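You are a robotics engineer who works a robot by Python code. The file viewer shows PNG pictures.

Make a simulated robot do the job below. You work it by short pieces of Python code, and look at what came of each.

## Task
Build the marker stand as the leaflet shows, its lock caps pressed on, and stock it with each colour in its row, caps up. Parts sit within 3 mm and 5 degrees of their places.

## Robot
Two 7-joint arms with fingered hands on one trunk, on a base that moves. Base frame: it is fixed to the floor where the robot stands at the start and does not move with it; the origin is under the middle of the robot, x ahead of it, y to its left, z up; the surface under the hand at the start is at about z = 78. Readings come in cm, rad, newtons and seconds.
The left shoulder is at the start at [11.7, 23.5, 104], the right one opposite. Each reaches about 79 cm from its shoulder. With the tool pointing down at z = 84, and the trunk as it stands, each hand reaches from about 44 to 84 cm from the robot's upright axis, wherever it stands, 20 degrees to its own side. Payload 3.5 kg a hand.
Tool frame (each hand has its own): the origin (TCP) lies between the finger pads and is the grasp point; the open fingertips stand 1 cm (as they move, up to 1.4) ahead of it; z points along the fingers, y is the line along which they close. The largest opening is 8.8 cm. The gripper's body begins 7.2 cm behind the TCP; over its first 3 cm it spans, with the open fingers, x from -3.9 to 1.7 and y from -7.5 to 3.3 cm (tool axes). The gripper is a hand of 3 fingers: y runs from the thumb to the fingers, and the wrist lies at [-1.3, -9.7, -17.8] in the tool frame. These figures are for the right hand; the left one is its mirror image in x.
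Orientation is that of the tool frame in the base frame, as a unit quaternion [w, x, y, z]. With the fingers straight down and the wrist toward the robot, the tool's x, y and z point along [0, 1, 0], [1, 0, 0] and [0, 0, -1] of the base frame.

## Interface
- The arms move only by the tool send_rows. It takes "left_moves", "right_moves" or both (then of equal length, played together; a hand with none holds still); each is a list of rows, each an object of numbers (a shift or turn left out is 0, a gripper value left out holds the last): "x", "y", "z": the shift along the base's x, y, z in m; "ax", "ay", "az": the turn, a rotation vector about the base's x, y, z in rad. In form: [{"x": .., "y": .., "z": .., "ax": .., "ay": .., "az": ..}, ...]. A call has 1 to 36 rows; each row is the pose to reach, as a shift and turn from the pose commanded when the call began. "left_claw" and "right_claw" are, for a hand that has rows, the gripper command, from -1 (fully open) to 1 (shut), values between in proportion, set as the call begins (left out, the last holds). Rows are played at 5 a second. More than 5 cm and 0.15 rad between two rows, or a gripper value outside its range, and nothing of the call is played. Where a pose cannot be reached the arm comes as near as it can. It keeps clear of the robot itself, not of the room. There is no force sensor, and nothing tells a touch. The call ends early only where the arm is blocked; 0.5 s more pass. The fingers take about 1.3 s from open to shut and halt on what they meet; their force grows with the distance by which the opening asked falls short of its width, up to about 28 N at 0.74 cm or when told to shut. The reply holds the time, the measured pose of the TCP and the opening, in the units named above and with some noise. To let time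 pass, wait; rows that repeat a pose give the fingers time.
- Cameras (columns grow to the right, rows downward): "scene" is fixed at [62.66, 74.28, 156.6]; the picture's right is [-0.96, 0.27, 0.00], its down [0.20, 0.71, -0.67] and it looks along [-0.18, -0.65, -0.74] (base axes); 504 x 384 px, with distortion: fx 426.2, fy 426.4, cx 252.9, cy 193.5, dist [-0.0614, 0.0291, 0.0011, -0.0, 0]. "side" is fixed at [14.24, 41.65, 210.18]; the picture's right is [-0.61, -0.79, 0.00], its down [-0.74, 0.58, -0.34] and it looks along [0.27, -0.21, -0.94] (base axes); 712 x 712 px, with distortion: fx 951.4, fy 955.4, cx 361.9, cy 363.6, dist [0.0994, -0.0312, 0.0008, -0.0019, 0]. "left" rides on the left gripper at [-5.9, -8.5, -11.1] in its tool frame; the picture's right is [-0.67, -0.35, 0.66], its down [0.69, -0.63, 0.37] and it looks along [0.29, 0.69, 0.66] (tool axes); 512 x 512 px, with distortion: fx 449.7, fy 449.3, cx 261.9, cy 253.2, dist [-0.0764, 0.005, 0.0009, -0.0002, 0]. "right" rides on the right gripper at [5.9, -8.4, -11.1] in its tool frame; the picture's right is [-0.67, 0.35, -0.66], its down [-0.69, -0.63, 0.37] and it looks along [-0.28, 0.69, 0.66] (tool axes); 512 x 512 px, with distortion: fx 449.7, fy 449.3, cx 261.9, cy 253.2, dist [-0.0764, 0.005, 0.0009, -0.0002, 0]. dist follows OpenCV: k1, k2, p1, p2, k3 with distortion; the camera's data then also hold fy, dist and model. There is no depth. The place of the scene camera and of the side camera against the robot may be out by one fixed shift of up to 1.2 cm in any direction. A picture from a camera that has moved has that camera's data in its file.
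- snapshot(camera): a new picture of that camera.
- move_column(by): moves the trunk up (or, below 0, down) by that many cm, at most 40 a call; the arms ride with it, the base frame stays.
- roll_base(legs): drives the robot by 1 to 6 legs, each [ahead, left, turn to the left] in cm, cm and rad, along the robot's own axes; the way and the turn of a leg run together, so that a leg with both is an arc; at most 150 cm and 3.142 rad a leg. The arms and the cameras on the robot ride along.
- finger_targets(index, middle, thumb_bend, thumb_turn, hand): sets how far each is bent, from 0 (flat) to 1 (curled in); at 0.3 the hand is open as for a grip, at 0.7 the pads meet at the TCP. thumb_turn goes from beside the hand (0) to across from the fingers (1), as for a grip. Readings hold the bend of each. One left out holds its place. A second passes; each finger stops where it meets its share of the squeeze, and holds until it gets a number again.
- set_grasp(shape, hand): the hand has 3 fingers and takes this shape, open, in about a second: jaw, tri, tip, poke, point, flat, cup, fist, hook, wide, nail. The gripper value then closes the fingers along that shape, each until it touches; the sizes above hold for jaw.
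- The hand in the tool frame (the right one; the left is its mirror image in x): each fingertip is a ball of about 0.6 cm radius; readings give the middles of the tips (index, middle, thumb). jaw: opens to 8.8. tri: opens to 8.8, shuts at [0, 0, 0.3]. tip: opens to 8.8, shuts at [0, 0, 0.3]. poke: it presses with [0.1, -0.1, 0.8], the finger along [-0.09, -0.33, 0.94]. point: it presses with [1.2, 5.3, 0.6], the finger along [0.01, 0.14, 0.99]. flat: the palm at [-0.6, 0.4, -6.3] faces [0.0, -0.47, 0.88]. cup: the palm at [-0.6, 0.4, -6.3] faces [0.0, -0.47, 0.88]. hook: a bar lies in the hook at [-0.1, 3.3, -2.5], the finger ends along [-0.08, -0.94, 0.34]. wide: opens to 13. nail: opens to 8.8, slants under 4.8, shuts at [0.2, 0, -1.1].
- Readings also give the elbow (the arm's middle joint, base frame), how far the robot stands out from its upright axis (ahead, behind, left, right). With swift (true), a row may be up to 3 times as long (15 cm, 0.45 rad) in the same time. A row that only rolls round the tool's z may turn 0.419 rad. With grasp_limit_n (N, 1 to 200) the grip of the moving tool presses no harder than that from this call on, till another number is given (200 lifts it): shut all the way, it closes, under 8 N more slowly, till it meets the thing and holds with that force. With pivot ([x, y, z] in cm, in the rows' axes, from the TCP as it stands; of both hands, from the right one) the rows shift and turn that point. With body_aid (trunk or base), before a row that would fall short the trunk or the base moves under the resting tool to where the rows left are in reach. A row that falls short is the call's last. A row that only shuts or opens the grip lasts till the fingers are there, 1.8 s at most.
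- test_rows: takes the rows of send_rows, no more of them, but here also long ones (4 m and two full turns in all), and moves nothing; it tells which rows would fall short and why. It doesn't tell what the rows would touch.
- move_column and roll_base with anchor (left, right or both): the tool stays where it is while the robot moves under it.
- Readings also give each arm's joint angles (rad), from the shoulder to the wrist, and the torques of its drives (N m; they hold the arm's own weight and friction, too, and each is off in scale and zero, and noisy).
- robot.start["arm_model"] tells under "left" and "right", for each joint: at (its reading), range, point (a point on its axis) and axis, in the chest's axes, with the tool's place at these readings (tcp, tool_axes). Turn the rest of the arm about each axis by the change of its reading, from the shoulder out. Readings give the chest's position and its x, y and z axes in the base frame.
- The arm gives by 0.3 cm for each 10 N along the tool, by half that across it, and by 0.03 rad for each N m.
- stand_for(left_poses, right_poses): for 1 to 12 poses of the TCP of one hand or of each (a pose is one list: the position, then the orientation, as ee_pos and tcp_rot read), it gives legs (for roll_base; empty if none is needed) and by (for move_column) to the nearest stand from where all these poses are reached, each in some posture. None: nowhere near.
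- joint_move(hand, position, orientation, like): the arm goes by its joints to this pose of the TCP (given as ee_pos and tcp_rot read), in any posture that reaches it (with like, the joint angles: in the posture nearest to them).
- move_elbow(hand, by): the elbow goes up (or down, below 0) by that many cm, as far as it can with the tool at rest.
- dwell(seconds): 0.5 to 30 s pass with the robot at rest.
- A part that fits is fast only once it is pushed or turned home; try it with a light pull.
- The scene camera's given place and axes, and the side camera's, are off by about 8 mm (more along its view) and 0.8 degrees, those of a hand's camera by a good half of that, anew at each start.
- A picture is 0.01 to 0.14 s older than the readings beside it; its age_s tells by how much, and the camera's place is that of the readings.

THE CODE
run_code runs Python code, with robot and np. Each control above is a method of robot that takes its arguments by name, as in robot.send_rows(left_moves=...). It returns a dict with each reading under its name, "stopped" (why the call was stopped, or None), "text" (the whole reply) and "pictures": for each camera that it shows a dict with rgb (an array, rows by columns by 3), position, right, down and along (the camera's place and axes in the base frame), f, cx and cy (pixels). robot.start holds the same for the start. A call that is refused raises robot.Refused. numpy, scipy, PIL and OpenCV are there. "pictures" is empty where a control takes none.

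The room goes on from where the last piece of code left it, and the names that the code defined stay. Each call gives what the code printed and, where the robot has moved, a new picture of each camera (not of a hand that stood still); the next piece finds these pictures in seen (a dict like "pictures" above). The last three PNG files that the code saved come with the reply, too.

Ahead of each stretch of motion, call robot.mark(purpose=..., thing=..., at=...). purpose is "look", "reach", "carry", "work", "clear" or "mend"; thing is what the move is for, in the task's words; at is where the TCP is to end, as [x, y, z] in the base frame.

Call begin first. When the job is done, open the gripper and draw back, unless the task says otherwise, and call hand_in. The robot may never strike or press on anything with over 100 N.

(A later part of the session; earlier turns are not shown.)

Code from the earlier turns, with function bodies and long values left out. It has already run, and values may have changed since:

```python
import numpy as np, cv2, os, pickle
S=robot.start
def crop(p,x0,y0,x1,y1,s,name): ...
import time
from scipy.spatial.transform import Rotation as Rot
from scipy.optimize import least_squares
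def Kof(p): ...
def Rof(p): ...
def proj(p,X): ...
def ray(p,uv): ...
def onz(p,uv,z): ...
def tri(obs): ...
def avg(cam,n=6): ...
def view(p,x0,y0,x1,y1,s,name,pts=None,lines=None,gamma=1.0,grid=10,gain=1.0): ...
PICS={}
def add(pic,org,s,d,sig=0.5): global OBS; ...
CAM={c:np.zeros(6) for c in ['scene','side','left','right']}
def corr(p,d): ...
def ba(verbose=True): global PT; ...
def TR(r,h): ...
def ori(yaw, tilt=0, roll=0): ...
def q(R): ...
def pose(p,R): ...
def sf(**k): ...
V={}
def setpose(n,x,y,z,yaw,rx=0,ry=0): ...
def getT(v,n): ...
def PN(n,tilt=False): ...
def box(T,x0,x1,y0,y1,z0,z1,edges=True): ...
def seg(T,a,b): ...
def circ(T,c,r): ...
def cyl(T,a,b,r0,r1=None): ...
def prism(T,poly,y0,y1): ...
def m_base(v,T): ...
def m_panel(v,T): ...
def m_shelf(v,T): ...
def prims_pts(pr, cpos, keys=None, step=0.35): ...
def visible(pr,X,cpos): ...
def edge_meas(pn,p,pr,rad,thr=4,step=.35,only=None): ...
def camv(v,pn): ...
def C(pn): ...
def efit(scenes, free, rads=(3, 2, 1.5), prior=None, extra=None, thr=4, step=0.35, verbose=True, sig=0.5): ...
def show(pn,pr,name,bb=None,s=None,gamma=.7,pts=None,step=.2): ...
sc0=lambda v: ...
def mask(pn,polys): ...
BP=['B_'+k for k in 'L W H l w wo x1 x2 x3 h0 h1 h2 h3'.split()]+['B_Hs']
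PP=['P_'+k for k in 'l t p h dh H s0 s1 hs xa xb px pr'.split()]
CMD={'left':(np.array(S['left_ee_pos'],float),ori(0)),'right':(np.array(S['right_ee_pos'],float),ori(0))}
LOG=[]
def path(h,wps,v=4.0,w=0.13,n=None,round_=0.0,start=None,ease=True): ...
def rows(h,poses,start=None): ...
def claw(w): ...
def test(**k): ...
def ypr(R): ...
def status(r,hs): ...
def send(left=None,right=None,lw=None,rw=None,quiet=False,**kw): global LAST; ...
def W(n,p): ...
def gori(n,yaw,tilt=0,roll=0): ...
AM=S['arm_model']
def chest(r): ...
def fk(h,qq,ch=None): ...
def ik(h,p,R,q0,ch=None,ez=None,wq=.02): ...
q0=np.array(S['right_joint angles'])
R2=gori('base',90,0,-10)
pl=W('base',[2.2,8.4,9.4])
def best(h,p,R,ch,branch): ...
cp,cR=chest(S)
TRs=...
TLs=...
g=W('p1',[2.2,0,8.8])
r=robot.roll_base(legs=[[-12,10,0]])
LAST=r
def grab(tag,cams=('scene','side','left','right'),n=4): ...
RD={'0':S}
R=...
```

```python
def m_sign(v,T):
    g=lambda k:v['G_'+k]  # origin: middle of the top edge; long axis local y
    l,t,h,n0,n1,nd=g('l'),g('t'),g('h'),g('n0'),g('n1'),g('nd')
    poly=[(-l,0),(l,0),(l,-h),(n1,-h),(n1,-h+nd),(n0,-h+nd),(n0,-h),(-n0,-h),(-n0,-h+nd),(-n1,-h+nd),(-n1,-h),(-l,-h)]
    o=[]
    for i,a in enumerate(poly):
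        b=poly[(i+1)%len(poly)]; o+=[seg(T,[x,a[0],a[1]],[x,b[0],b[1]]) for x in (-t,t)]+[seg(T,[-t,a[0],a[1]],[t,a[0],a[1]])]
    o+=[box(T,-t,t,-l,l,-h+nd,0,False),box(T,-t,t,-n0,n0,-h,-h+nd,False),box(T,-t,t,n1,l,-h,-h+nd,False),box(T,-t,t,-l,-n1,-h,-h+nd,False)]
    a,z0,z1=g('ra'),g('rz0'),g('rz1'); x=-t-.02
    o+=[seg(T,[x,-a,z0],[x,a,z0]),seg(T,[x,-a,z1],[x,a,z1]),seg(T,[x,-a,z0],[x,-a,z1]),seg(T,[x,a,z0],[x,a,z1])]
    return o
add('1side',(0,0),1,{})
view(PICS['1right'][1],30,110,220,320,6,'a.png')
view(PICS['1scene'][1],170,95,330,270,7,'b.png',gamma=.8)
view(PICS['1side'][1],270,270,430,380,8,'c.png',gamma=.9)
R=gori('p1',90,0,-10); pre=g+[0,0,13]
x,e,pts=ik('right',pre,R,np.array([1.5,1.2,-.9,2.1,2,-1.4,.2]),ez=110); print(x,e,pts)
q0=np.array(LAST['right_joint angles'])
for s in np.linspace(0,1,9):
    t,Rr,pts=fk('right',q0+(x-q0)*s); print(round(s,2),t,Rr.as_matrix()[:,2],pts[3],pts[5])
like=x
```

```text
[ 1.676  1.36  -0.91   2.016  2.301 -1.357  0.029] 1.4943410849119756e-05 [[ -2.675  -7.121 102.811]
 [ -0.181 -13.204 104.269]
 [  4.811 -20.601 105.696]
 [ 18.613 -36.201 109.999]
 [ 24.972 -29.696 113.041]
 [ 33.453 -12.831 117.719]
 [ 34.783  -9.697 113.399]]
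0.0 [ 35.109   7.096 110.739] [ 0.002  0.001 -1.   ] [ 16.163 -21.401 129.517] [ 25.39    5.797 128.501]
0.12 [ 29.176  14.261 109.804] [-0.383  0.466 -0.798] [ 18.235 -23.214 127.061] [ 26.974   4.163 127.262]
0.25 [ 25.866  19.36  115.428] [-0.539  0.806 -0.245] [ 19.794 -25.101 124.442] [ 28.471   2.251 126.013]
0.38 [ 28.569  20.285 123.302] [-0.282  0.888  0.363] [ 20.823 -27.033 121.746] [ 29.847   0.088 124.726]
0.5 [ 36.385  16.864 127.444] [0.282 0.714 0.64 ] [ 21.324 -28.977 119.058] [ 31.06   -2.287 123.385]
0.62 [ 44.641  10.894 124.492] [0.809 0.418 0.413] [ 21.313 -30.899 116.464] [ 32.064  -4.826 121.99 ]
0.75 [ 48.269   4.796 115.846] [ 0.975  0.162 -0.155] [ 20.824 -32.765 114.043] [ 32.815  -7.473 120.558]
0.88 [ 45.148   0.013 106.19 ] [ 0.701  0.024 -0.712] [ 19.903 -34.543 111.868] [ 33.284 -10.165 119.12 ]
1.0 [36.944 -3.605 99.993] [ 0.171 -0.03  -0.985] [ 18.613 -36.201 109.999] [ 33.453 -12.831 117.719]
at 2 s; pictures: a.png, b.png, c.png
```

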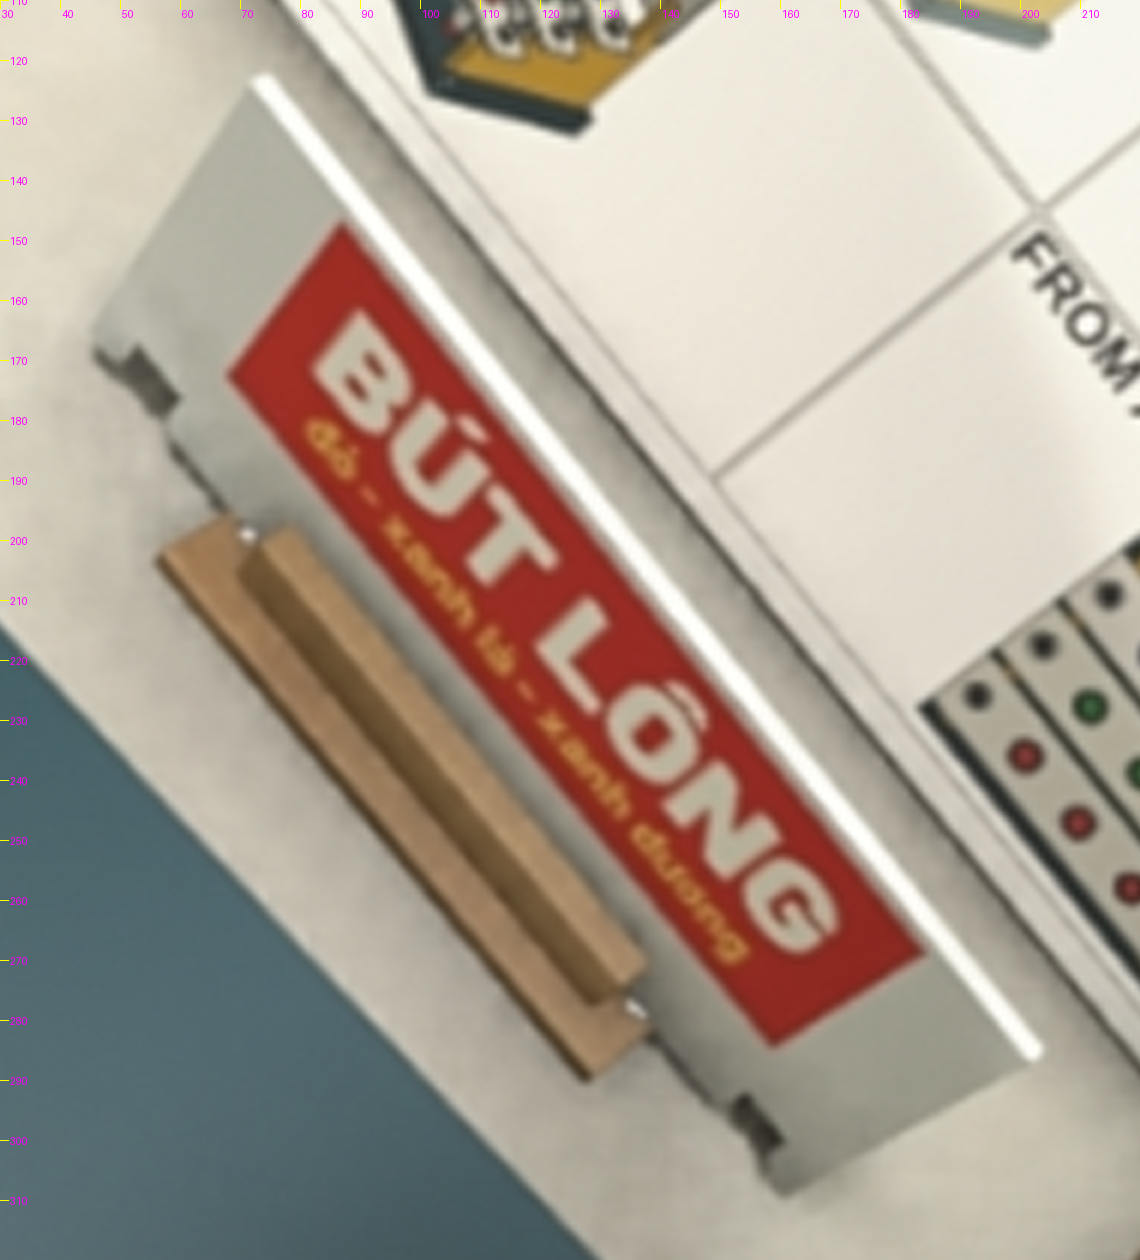

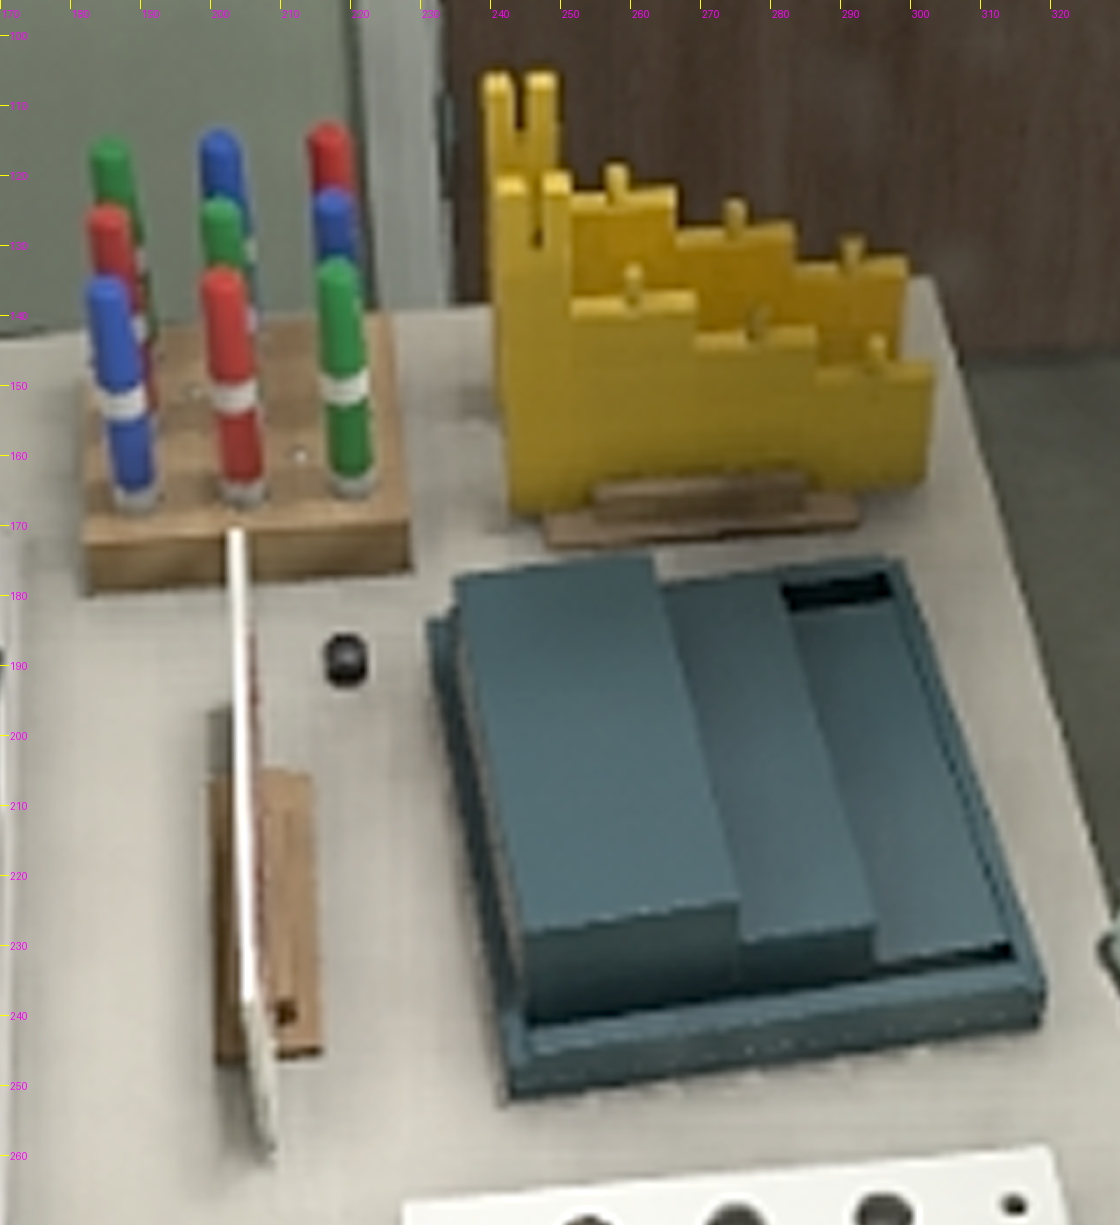

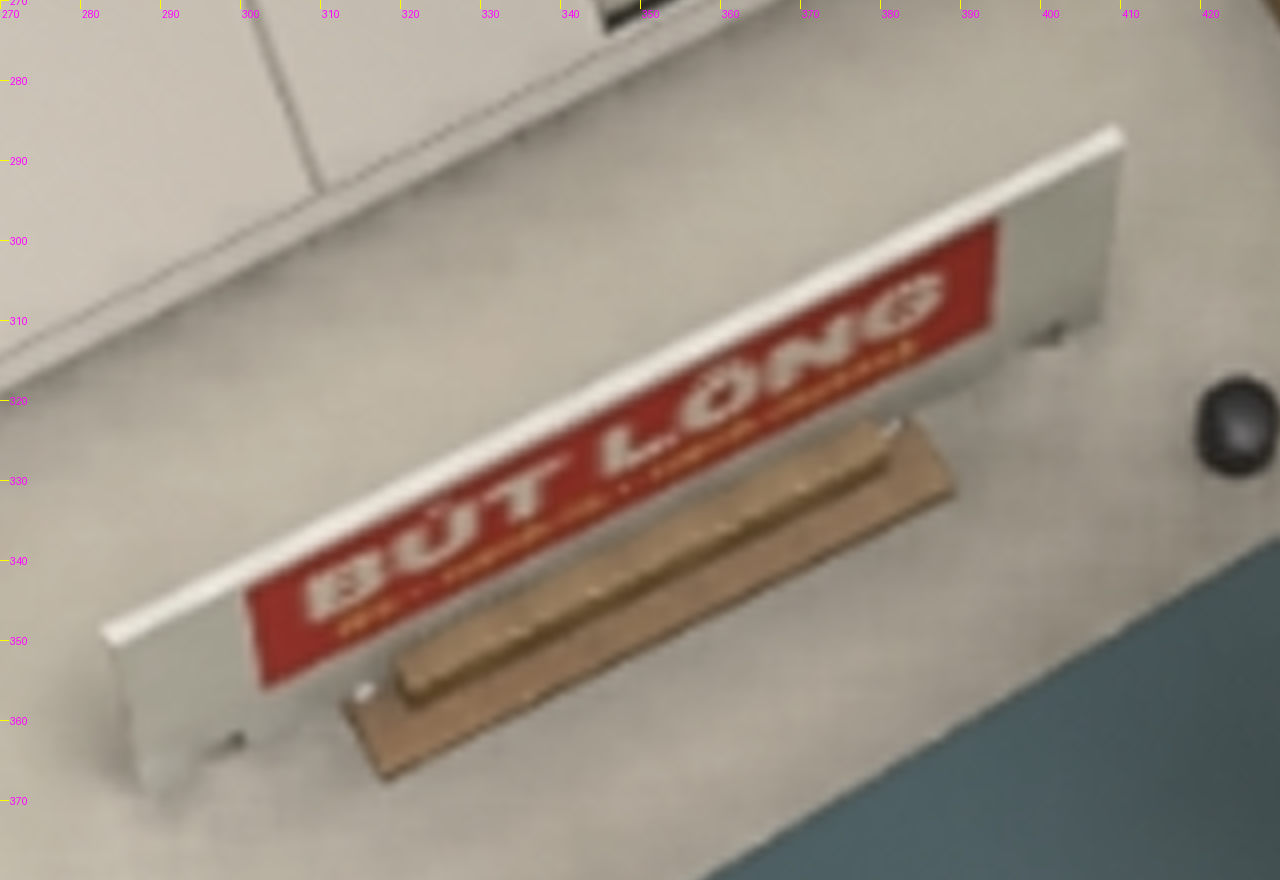

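```python
def jmove(h,p,R,like=None):
    global LAST
    k={} if like is None else dict(like=[float(a) for a in like])
    r=robot.joint_move(hand=h,position=[float(a) for a in p],orientation=q(R),**k); LAST=r; LOG.append(r); CMD[h]=(np.array(p,float),R); status(r,[h]); return r
CMD['left']=(np.array([36.1,42.9,109.35]),ori(0)); CMD['right']=(np.array([35.5,7.1,110.5]),ori(0))
try:
    r=jmove('right',pre,R,like); print(r['text']); grab('2',('scene','side','right'))
except robot.Refused as e: print('refused',e)
```

```text
right t=6.7 [36.99 -3.61 99.98] err [ 0.046 -0.005 -0.013] [-0.18  0.    0.18] w 8.81 tips [[0.48, 4.91, 0.24], [-0.86, 4.93, 0.33], [-0.04, -5.0, 0.14]] 
   q [1.672, 1.361, -0.902, 2.025, 2.302, -1.361, 0.035] tq [10.15, 4.06, 5.63, -1.82, 0.1, 0.28, 0.08] elb [18.49, -36.22, 110.23]
time: 6.7
left_ee_pos: [36.11, 42.74, 109.42]
left_tcp_rot: [0.0, 0.707, 0.707, -0.001]
left_grip_width: 8.79
left_shape: jaw
left_bend: [0.3, 0.3, 0.3, 0.97]
left_fingertips: [[-0.5, 4.95, 0.28], [0.89, 5.05, 0.25], [-0.05, -4.99, 0.08]]
left_joint angles: [1.461, 1.712, -0.436, 1.993, 2.278, -1.97, 1.393]
left_joint torques: [6.98, 4.8, 4.01, -2.66, -0.25, 0.09, 0.03]
left_elbow: [8.52, 61.43, 112.61]
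right_ee_pos: [36.99, -3.61, 99.98]
right_tcp_rot: [0.087, 0.085, 0.993, -0.009]
right_grip_width: 8.81
right_shape: jaw
right_bend: [0.3, 0.3, 0.3, 0.97]
right_fingertips: [[0.48, 4.91, 0.24], [-0.86, 4.93, 0.33], [-0.04, -5.0, 0.14]]
right_joint angles: [1.672, 1.361, -0.902, 2.025, 2.302, -1.361, 0.035]
right_joint torques: [10.15, 4.06, 5.63, -1.82, 0.1, 0.28, 0.08]
right_elbow: [18.49, -36.22, 110.23]
trunk travel left (down, up): [-12.5, 33.0]
robot x, y, heading: [-11.9, 10.09, -0.0]
stands out: [54.6, 24.6, 57.8, 53.0]
chest position: [-6.22, 10.21, 103.98]
chest axes: [[0.9593, -0.0003, -0.2824], [0.0002, 1.0, -0.0004], [0.2824, 0.0003, 0.9593]]
at 7 s; pictures: scene, right, side
```

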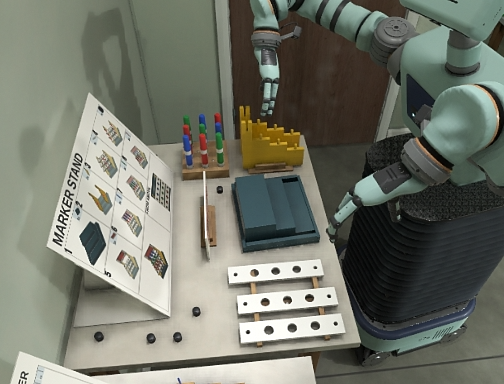

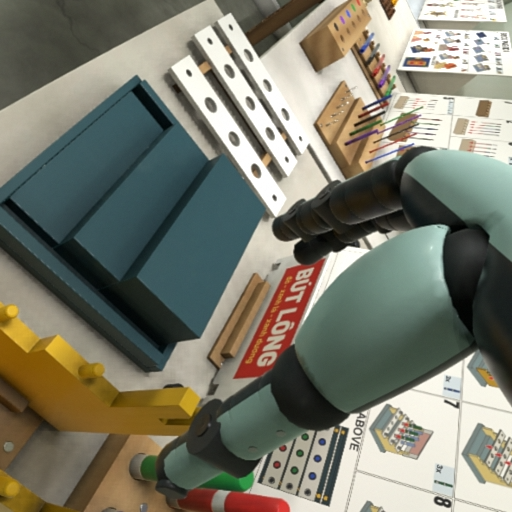

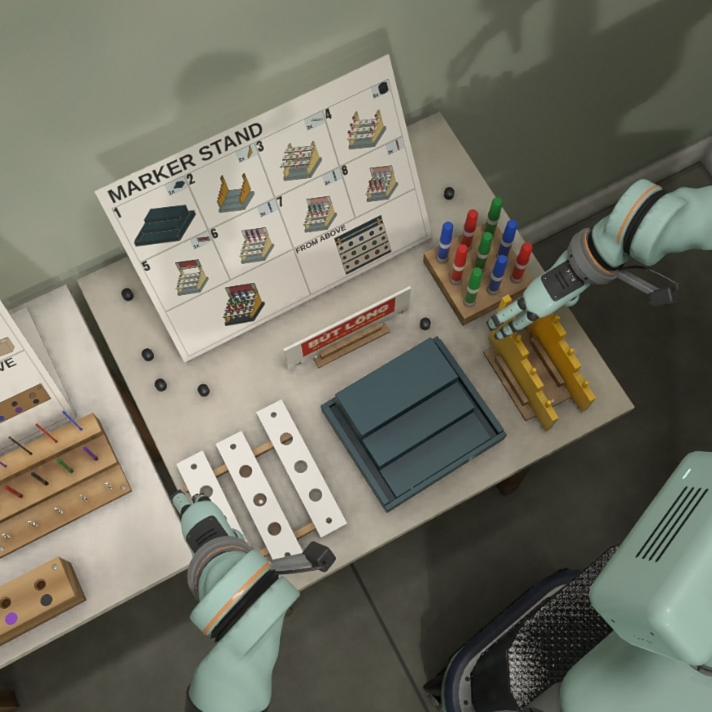

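```python
V.update(S_w=2.0,S_l=10.0,S_t=.8,S_a=8.42,S_b=4.45,S_r0=.4,S_r1=.92)
setpose('s1',44.15,28.75,80.2,-100); setpose('s2',43.95,35.8,80.15,-100); setpose('s3',44.97,41.65,80.1,-100)
V.update(G_l=10.0,G_t=.2,G_h=8.2,G_n0=7.8,G_n1=9.0,G_nd=.6,G_ra=7.5,G_rz0=-.5,G_rz1=-5.5)
setpose('sign',55.25,11.9,87.0,-10)
V['P_H']-=.5;V['P_h']-=.5;V['P_hs']-=.5;V['p1.z']+=.5;V['p2.z']+=.5
scA=lambda v:m_base(v,getT(v,'base'))+m_panel(v,getT(v,'p1'))+m_panel(v,getT(v,'p2'))+sum([m_shelf(v,getT(v,s)) for s in('s1','s2','s3')],[])+m_sign(v,getT(v,'sign'))
show('2right',scA(V),'a.png',bb=[0,0,340,512],s=3,step=.3); show('1right',scA(V),'b.png',bb=[0,100,330,512],s=3.5,step=.3); show('1left',scA(V),'c.png',bb=[370,140,512,450],s=4,step=.3)
```

```text
at 7 s; pictures: a.png, b.png, c.png
```

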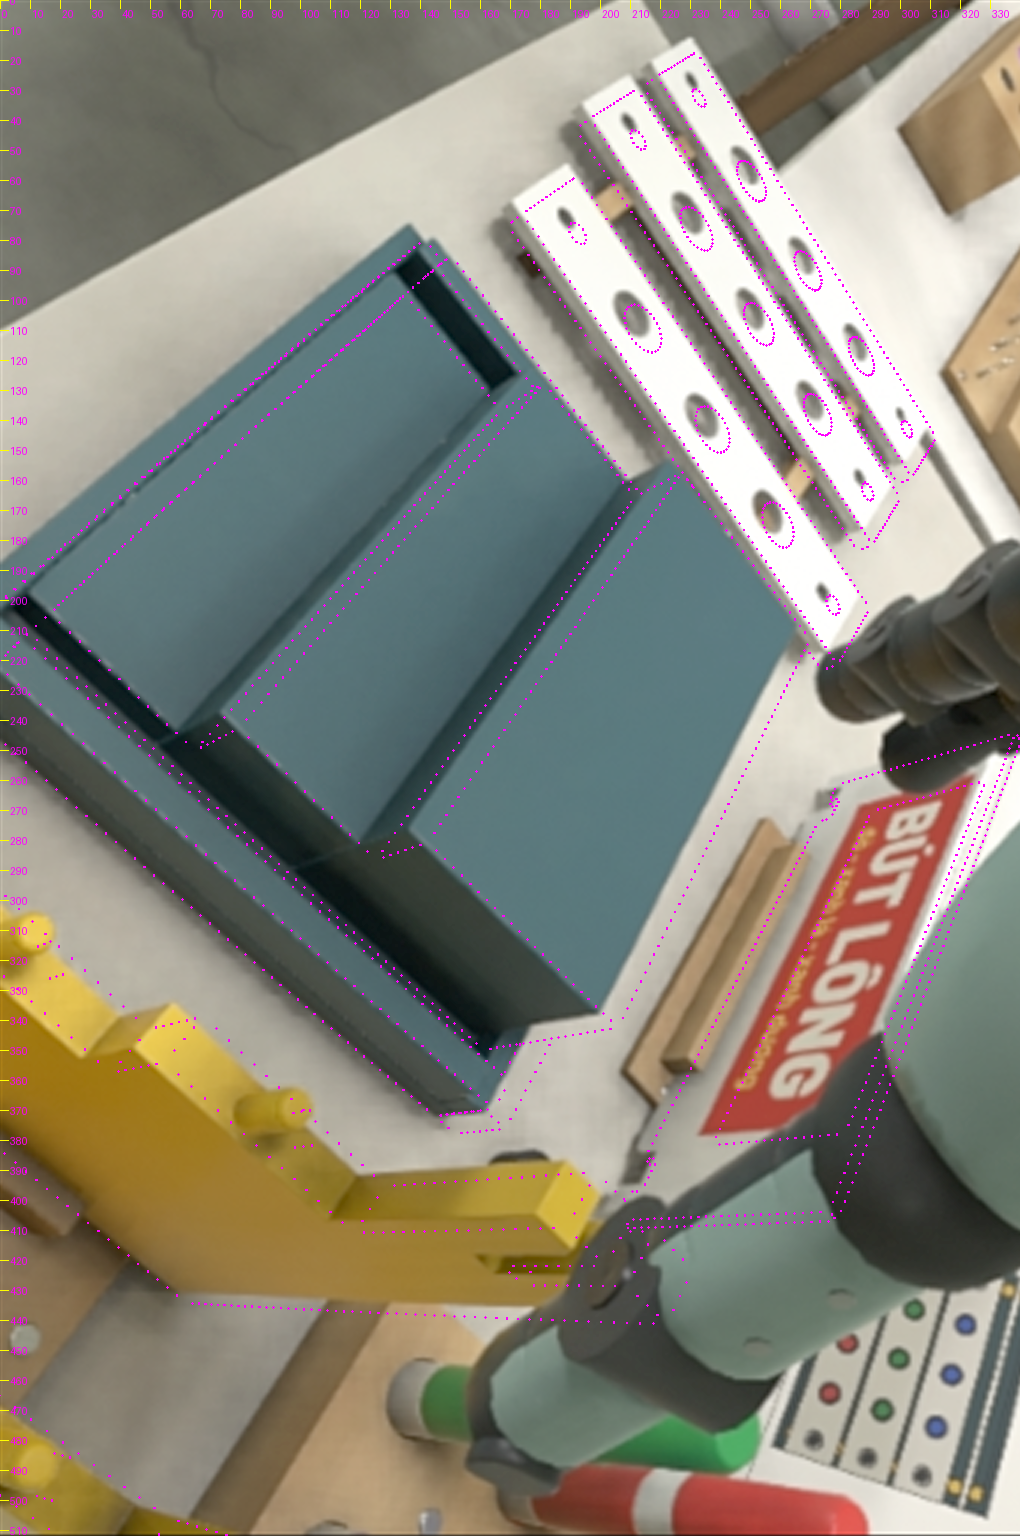

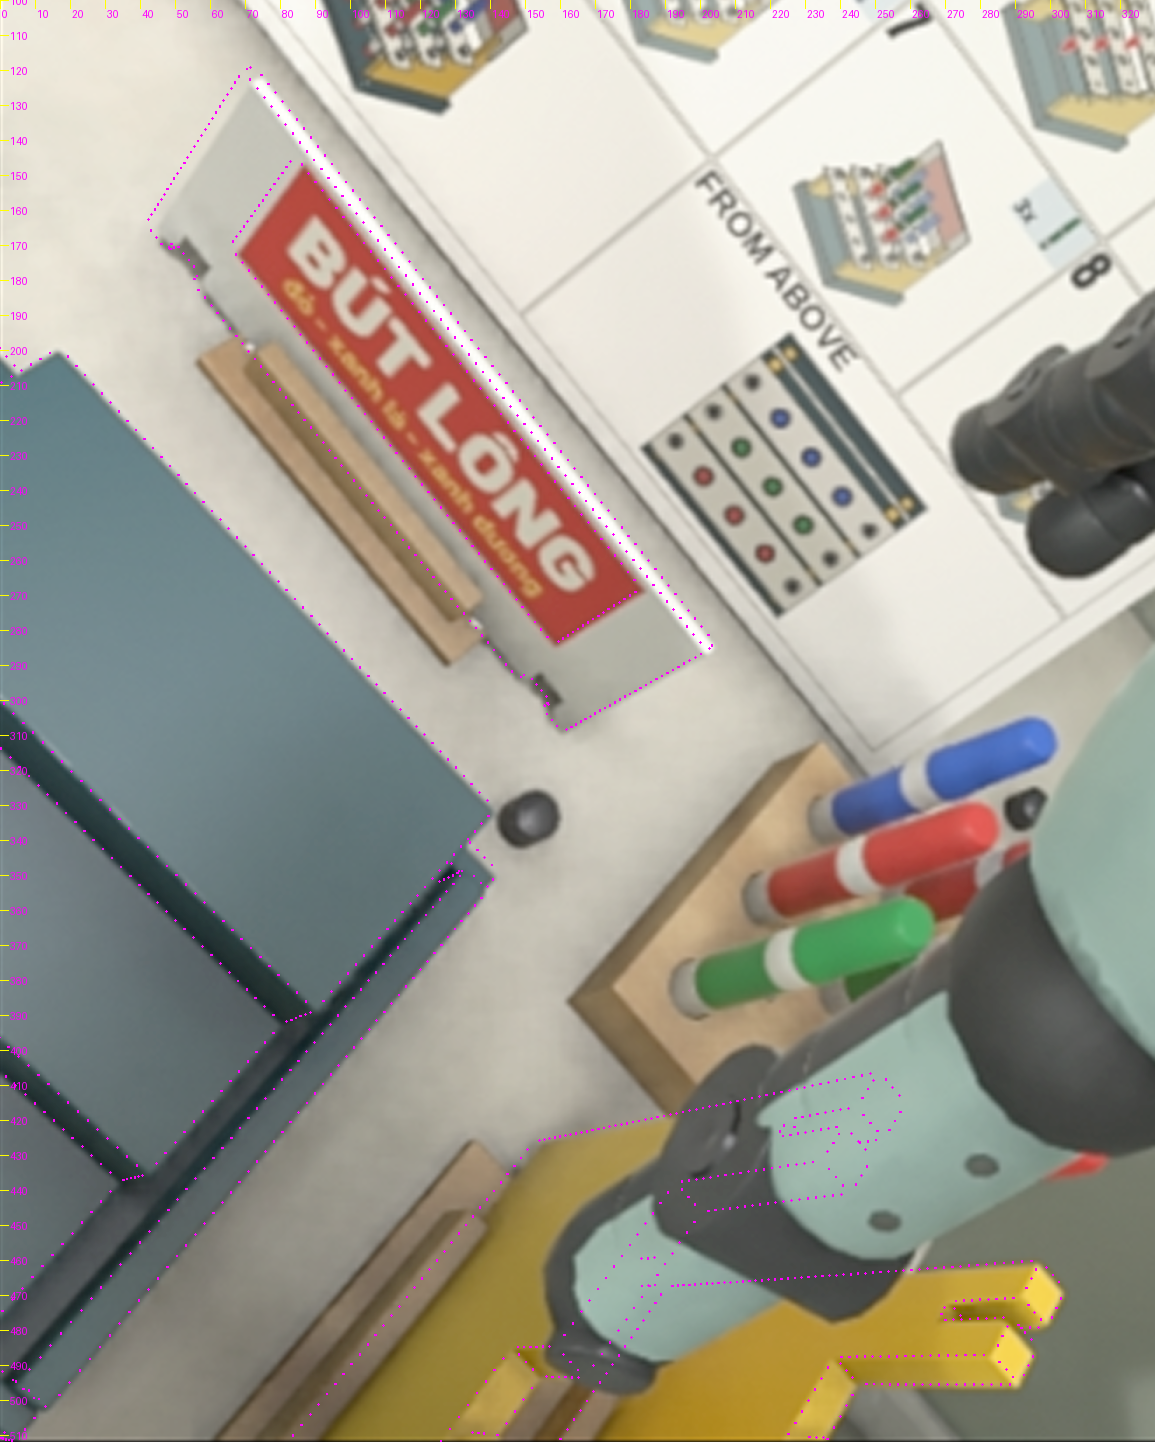

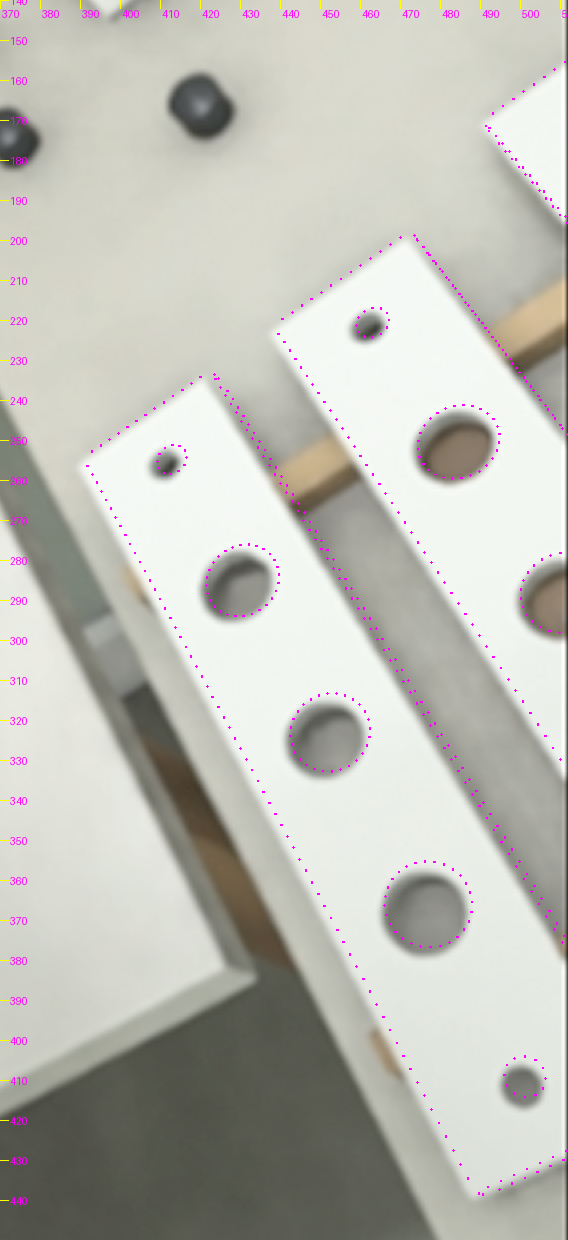

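```python
add('2right',(0,0),3,dict(b3R=(408,830),b3L=(672,460),b2L=(522,371),s1h4=(565,217),s1h3=(631,313),s1h2=(703,416),s1h1=(769,512),s1h0=(822,592),s2h4=(628,122),s2h3=(686,212),s2h2=(751,307),s2h1=(810,399),s2h0=(860,478),s3h4=(691,80),s3h3=(744,165),s3h2=(801,256),s3h1=(855,342),s3h0=(901,415),p1postF=(567,1207),p1peg3=(293,1107),s1nr=(513,201),s1nl=(567,165)),.8)
add('1right',(0,100),3.5,dict(b3R=(310,1017),cap5=(529,819),signR=(708,653),m00=(1036,741),m10=(978,829),m20=(913,925),blkFL=(822,742),blkNL=(612,986),p2postB=(1040,1293),p2postF=(1010,1355),lfbr=(873,750)),.8)
add('1left',(370,140),4,dict(cap4=(201,106),s3h0=(164,464),s3h1=(237,586),s3h2=(325,740),s3h3=(425,914),s3h4=(522,1086),s2h0=(368,327),s2h1=(454,448)),.8)
PT0=dict(PT); ba()
ks=[k for k in PT0 if k in PT]; a=np.array([PT0[k] for k in ks]); b=np.array([PT[k] for k in ks])
Rr,_=Rot.align_vectors(b-b.mean(0),a-a.mean(0)); print(b.mean(0)-a.mean(0),np.degrees(Rr.as_rotvec()))
def shift_objs(names,Rr,a0,b0):
    for n in names:
        t,_=getT(V,n); t=Rr.apply(t-a0)+b0; V[n+'.x'],V[n+'.y'],V[n+'.z']=t; V[n+'.yaw']+=np.degrees(Rr.as_rotvec()[2])
shift_objs(['base','p1','p2','s1','s2','s3','sign'],Rr,a.mean(0),b.mean(0))
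for c in CAM:
    for i in range(6): V['cam.%s.%d'%(c,i)]=CAM[c][i]
HM=[(512,145),(410,143),(330,178),(268,222),(275,245),(292,268),(320,270),(297,335),(270,368),(200,398),(152,458),(158,497),(185,503),(250,480),(330,425),(470,355),(512,400)]
def handmask(pn,extra=()):
    c=PICS[pn][0]; pl=HM if c=='right' else [(523-x,y) for x,y in HM]
    mask(pn,[pl]+list(extra))
for pn in ('0right','1right','2right','0left','1left'): handmask(pn)
mask('2side',[[(484,322),(500,295),(560,262),(600,280),(535,325),(500,345)],[(165,490),(215,490),(250,535),(335,535),(340,580),(170,600)]])
mask('1scene',[[(325,205),(380,205),(380,245),(325,245)]])
def picpar(pn):
    for i in range(6): V.setdefault('pic.%s.%d'%(pn,i),0.)
    return ['pic.%s.%d'%(pn,i) for i in range(6)]
def campar(c): return ['cam.%s.%d'%(c,i) for i in range(6)]
PRI={}
for c in CAM:
    for i,sg in enumerate([1,1,1.3,.012,.012,.012] if c in('scene','side') else [.3,.3,.45,.006,.006,.006]): PRI['cam.%s.%d'%(c,i)]=(0.,sg)
def picpri(pns,sp=.07,sr=.0015):
    o=[]
    for pn in pns:
        for i,k in enumerate(picpar(pn)): PRI[k]=(0.,sp if i<3 else sr); o.append(k)
    return o
SP=['S_'+k for k in 'w l t a b r0 r1'.split()]; GP=['G_'+k for k in 'l t h ra rz0 rz1'.split()]
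for k in BP+PP+SP+GP+['G_n0','G_n1','G_nd']: PRI[k]=.15
hp=['0right','1right','2right','0left','1left']
SC={pn:scA for pn in hp+['2side','1scene']}
objs=sum([PN(n) for n in ['base','p1','p2','s1','s2','s3','sign']],[])
t0=time.time()
efit(SC,objs+picpri(hp),rads=(3.5,2.5),prior=PRI,step=.5,verbose=False)
print(time.time()-t0)
show('2right',scA(V),'a.png',bb=[0,0,340,512],s=3,step=.3); show('1right',scA(V),'b.png',bb=[0,100,330,512],s=3.5,step=.3)
```

```text
rms 0.44164090691944563
{'scene': array([ 1.41 ,  0.215, -0.749,  0.014, -0.001,  0.   ]), 'side': array([0.053, 0.754, 0.521, 0.002, 0.004, 0.004]), 'left': array([-0.193,  0.552, -0.772, -0.008,  0.003,  0.01 ]), 'right': array([-0.081,  0.512, -0.028, -0.004, -0.007, -0.   ])}
[-0.271 -0.055 -0.465] [0.194 0.345 0.088]
64.85850787162781
at 7 s; pictures: a.png, b.png
```

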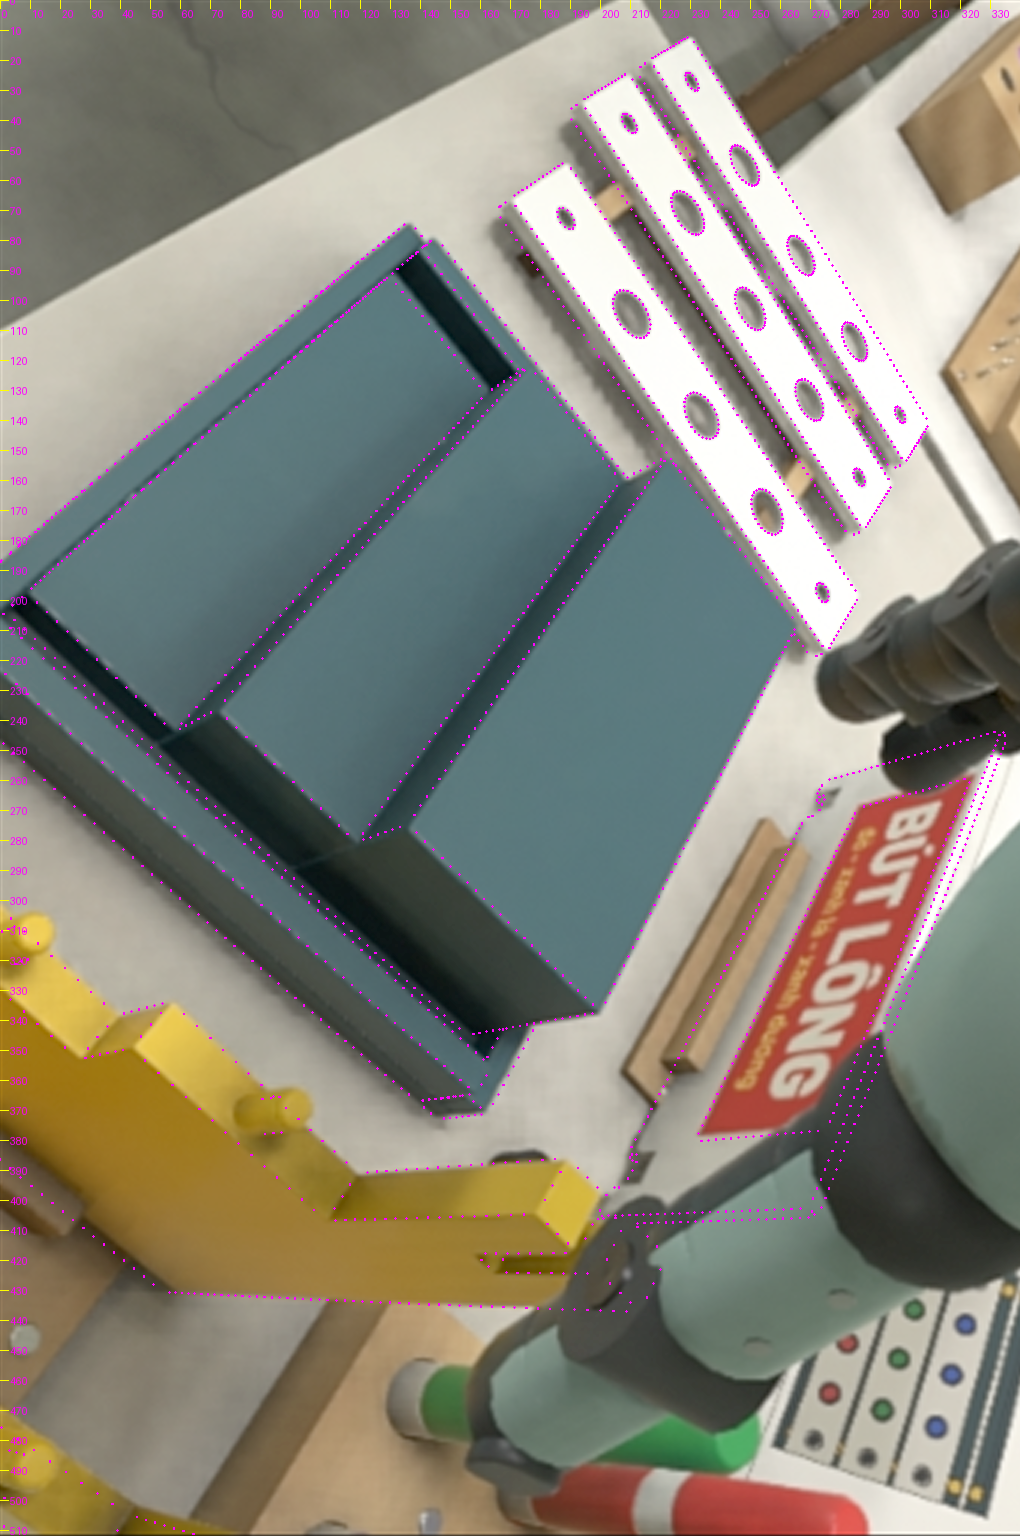

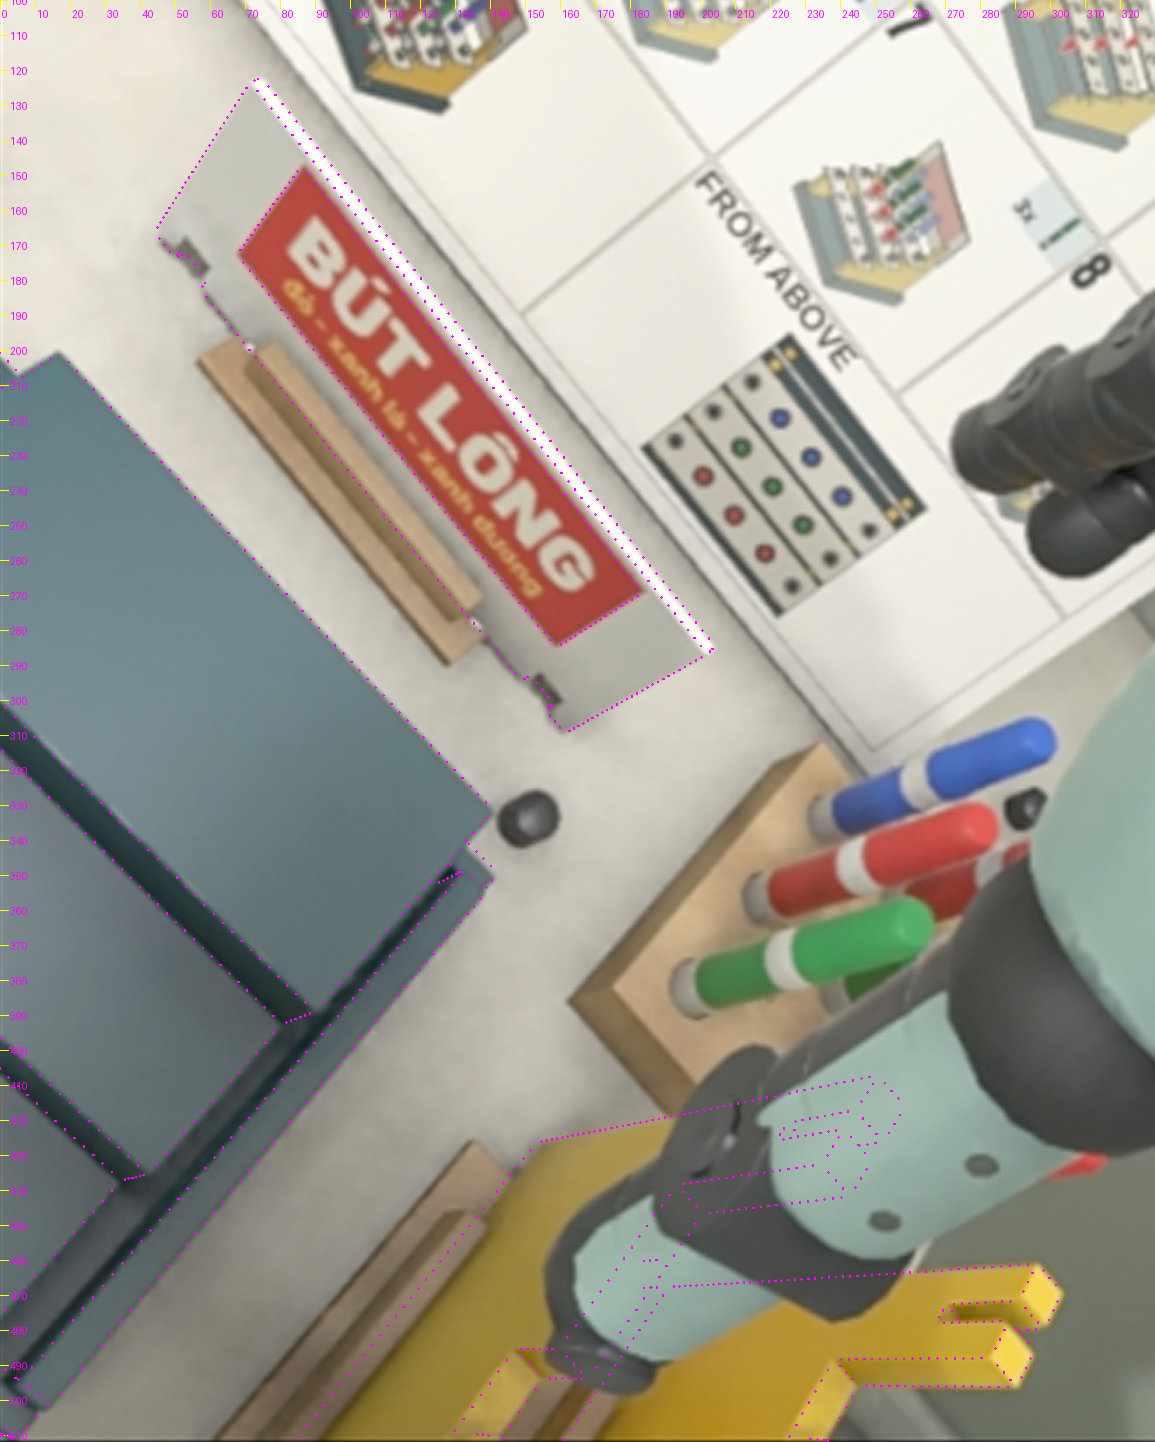

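```python
class Trk(dict):
    def __init__(s,*a): super().__init__(*a); s.used=set()
    def __getitem__(s,k): s.used.add(k); return dict.__getitem__(s,k)
def build(sc,v=None): return sum([f(V if v is None else v) for f in sc],[])
def efit(scenes,free,rads=(3,2,1.5),prior=None,extra=None,thr=4,step=.35,verbose=True,sig=.5,iters=4,occ=None):
    # scenes: {pic: [object builders]}; occ: {pic: [builders that only hide]}
    prior=PRI if prior is None else prior; v0=dict(V); ix={k:i for i,k in enumerate(free)}; n_=len(free)
    mu=np.array([prior[k][0] if isinstance(prior.get(k),tuple) else v0[k] for k in free]); sg=np.array([prior[k][1] if isinstance(prior.get(k),tuple) else prior.get(k,3.) for k in free])
    eps=lambda k:1e-5 if k[:4] in('cam.','pic.') else 1e-3
    for rad in rads:
        M=[]
        for pn,sc in scenes.items():
            prs=[];used=[]
            for f in sc: t=Trk(V); prs.append(f(t)); used.append([k for k in t.used if k in ix])
            al=sum(prs,[]); K,m,n,w=edge_meas(pn,C(pn),al+build((occ or {}).get(pn,[])),rad,thr,step,len(al)); o=0
            for f,pr,u in zip(sc,prs,used):
                s=(K[:,0]>=o)&(K[:,0]<o+len(pr))
                if s.any(): Ks=K[s]; M.append((pn,f,u,{int(i)-o:Ks[Ks[:,0]==i][:,1:] for i in np.unique(Ks[:,0])},m[s],n[s],w[s]))
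                o+=len(pr)
        for it in range(iters):
            H=np.diag(1/sg**2); x=np.array([V[k] for k in free]); b=-(x-mu)/sg**2; st={}; cams={}
            for pn,f,u,ks,m,n,w in M:
                if pn not in cams:
                    ck=[k for k in campar(PICS[pn][0])+['pic.%s.%d'%(pn,i) for i in range(6)] if k in ix]
                    cams[pn]=(C(pn),[(k,camv({**V,k:V[k]+eps(k)},pn)) for k in ck])
                p,dp=cams[pn]; cpos=np.array(p['position']); X=prims_pts(f(V),cpos,ks)[1]; E=lambda p,X:((proj(p,X)-m)*n).sum(1)
                e=E(p,X); J=[];I=[]
                for k in u: J.append((E(p,prims_pts(f({**V,k:V[k]+eps(k)}),cpos,ks)[1])-e)/eps(k)); I.append(ix[k])
                for k,p2 in dp: J.append((E(p2,X)-e)/eps(k)); I.append(ix[k])
                st.setdefault(pn,[]).append(e)
                if not I: continue
                J=np.array(J).T; ww=(w/sig)**2/(1+(e/(sig*max(1,rad/1.5)))**2); A=np.zeros((len(e),n_))
                for j,i in enumerate(I): A[:,i]+=J[:,j]
                H+=A.T@(A*ww[:,None]); b-=A.T@(ww*e)
            if extra:
                e=extra(V); A=np.array([(extra({**V,k:V[k]+eps(k)})-e)/eps(k) for k in free]).T; H+=A.T@A; b-=A.T@e
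            V.update(zip(free,x+np.linalg.solve(H,b)))
    if verbose:
        sd=np.sqrt(np.diag(np.linalg.inv(H)))
        print('; '.join('%s %.3f±%.3f'%(k,V[k],e) for k,e in zip(free,sd) if k[:4] not in('cam.','pic.')))
        for g_ in dict.fromkeys(k[:-2] for k in free if k[:4] in('cam.','pic.')):
            print(g_,np.array([V['%s.%d'%(g_,i)] for i in range(3)]),np.array([V['%s.%d'%(g_,i)] for i in range(3,6)])*1000,'sd',np.array([sd[ix['%s.%d'%(g_,i)]] for i in range(3) if '%s.%d'%(g_,i) in ix]))
        print({k:(sum(map(len,e)),round(float(np.median(np.abs(np.concatenate(e)))),2)) for k,e in st.items()})
def OB(kind,n): return lambda v:globals()['m_'+kind](v,getT(v,n))
p=PICS['2right'][1]
view(p,110,60,200,140,12,'a.png',gamma=.5); view(p,110,310,220,390,11,'b.png',gamma=.5); view(p,0,170,90,270,11,'c.png',gamma=.5)
```

```text
at 7 s; pictures: a.png, b.png, c.png
```

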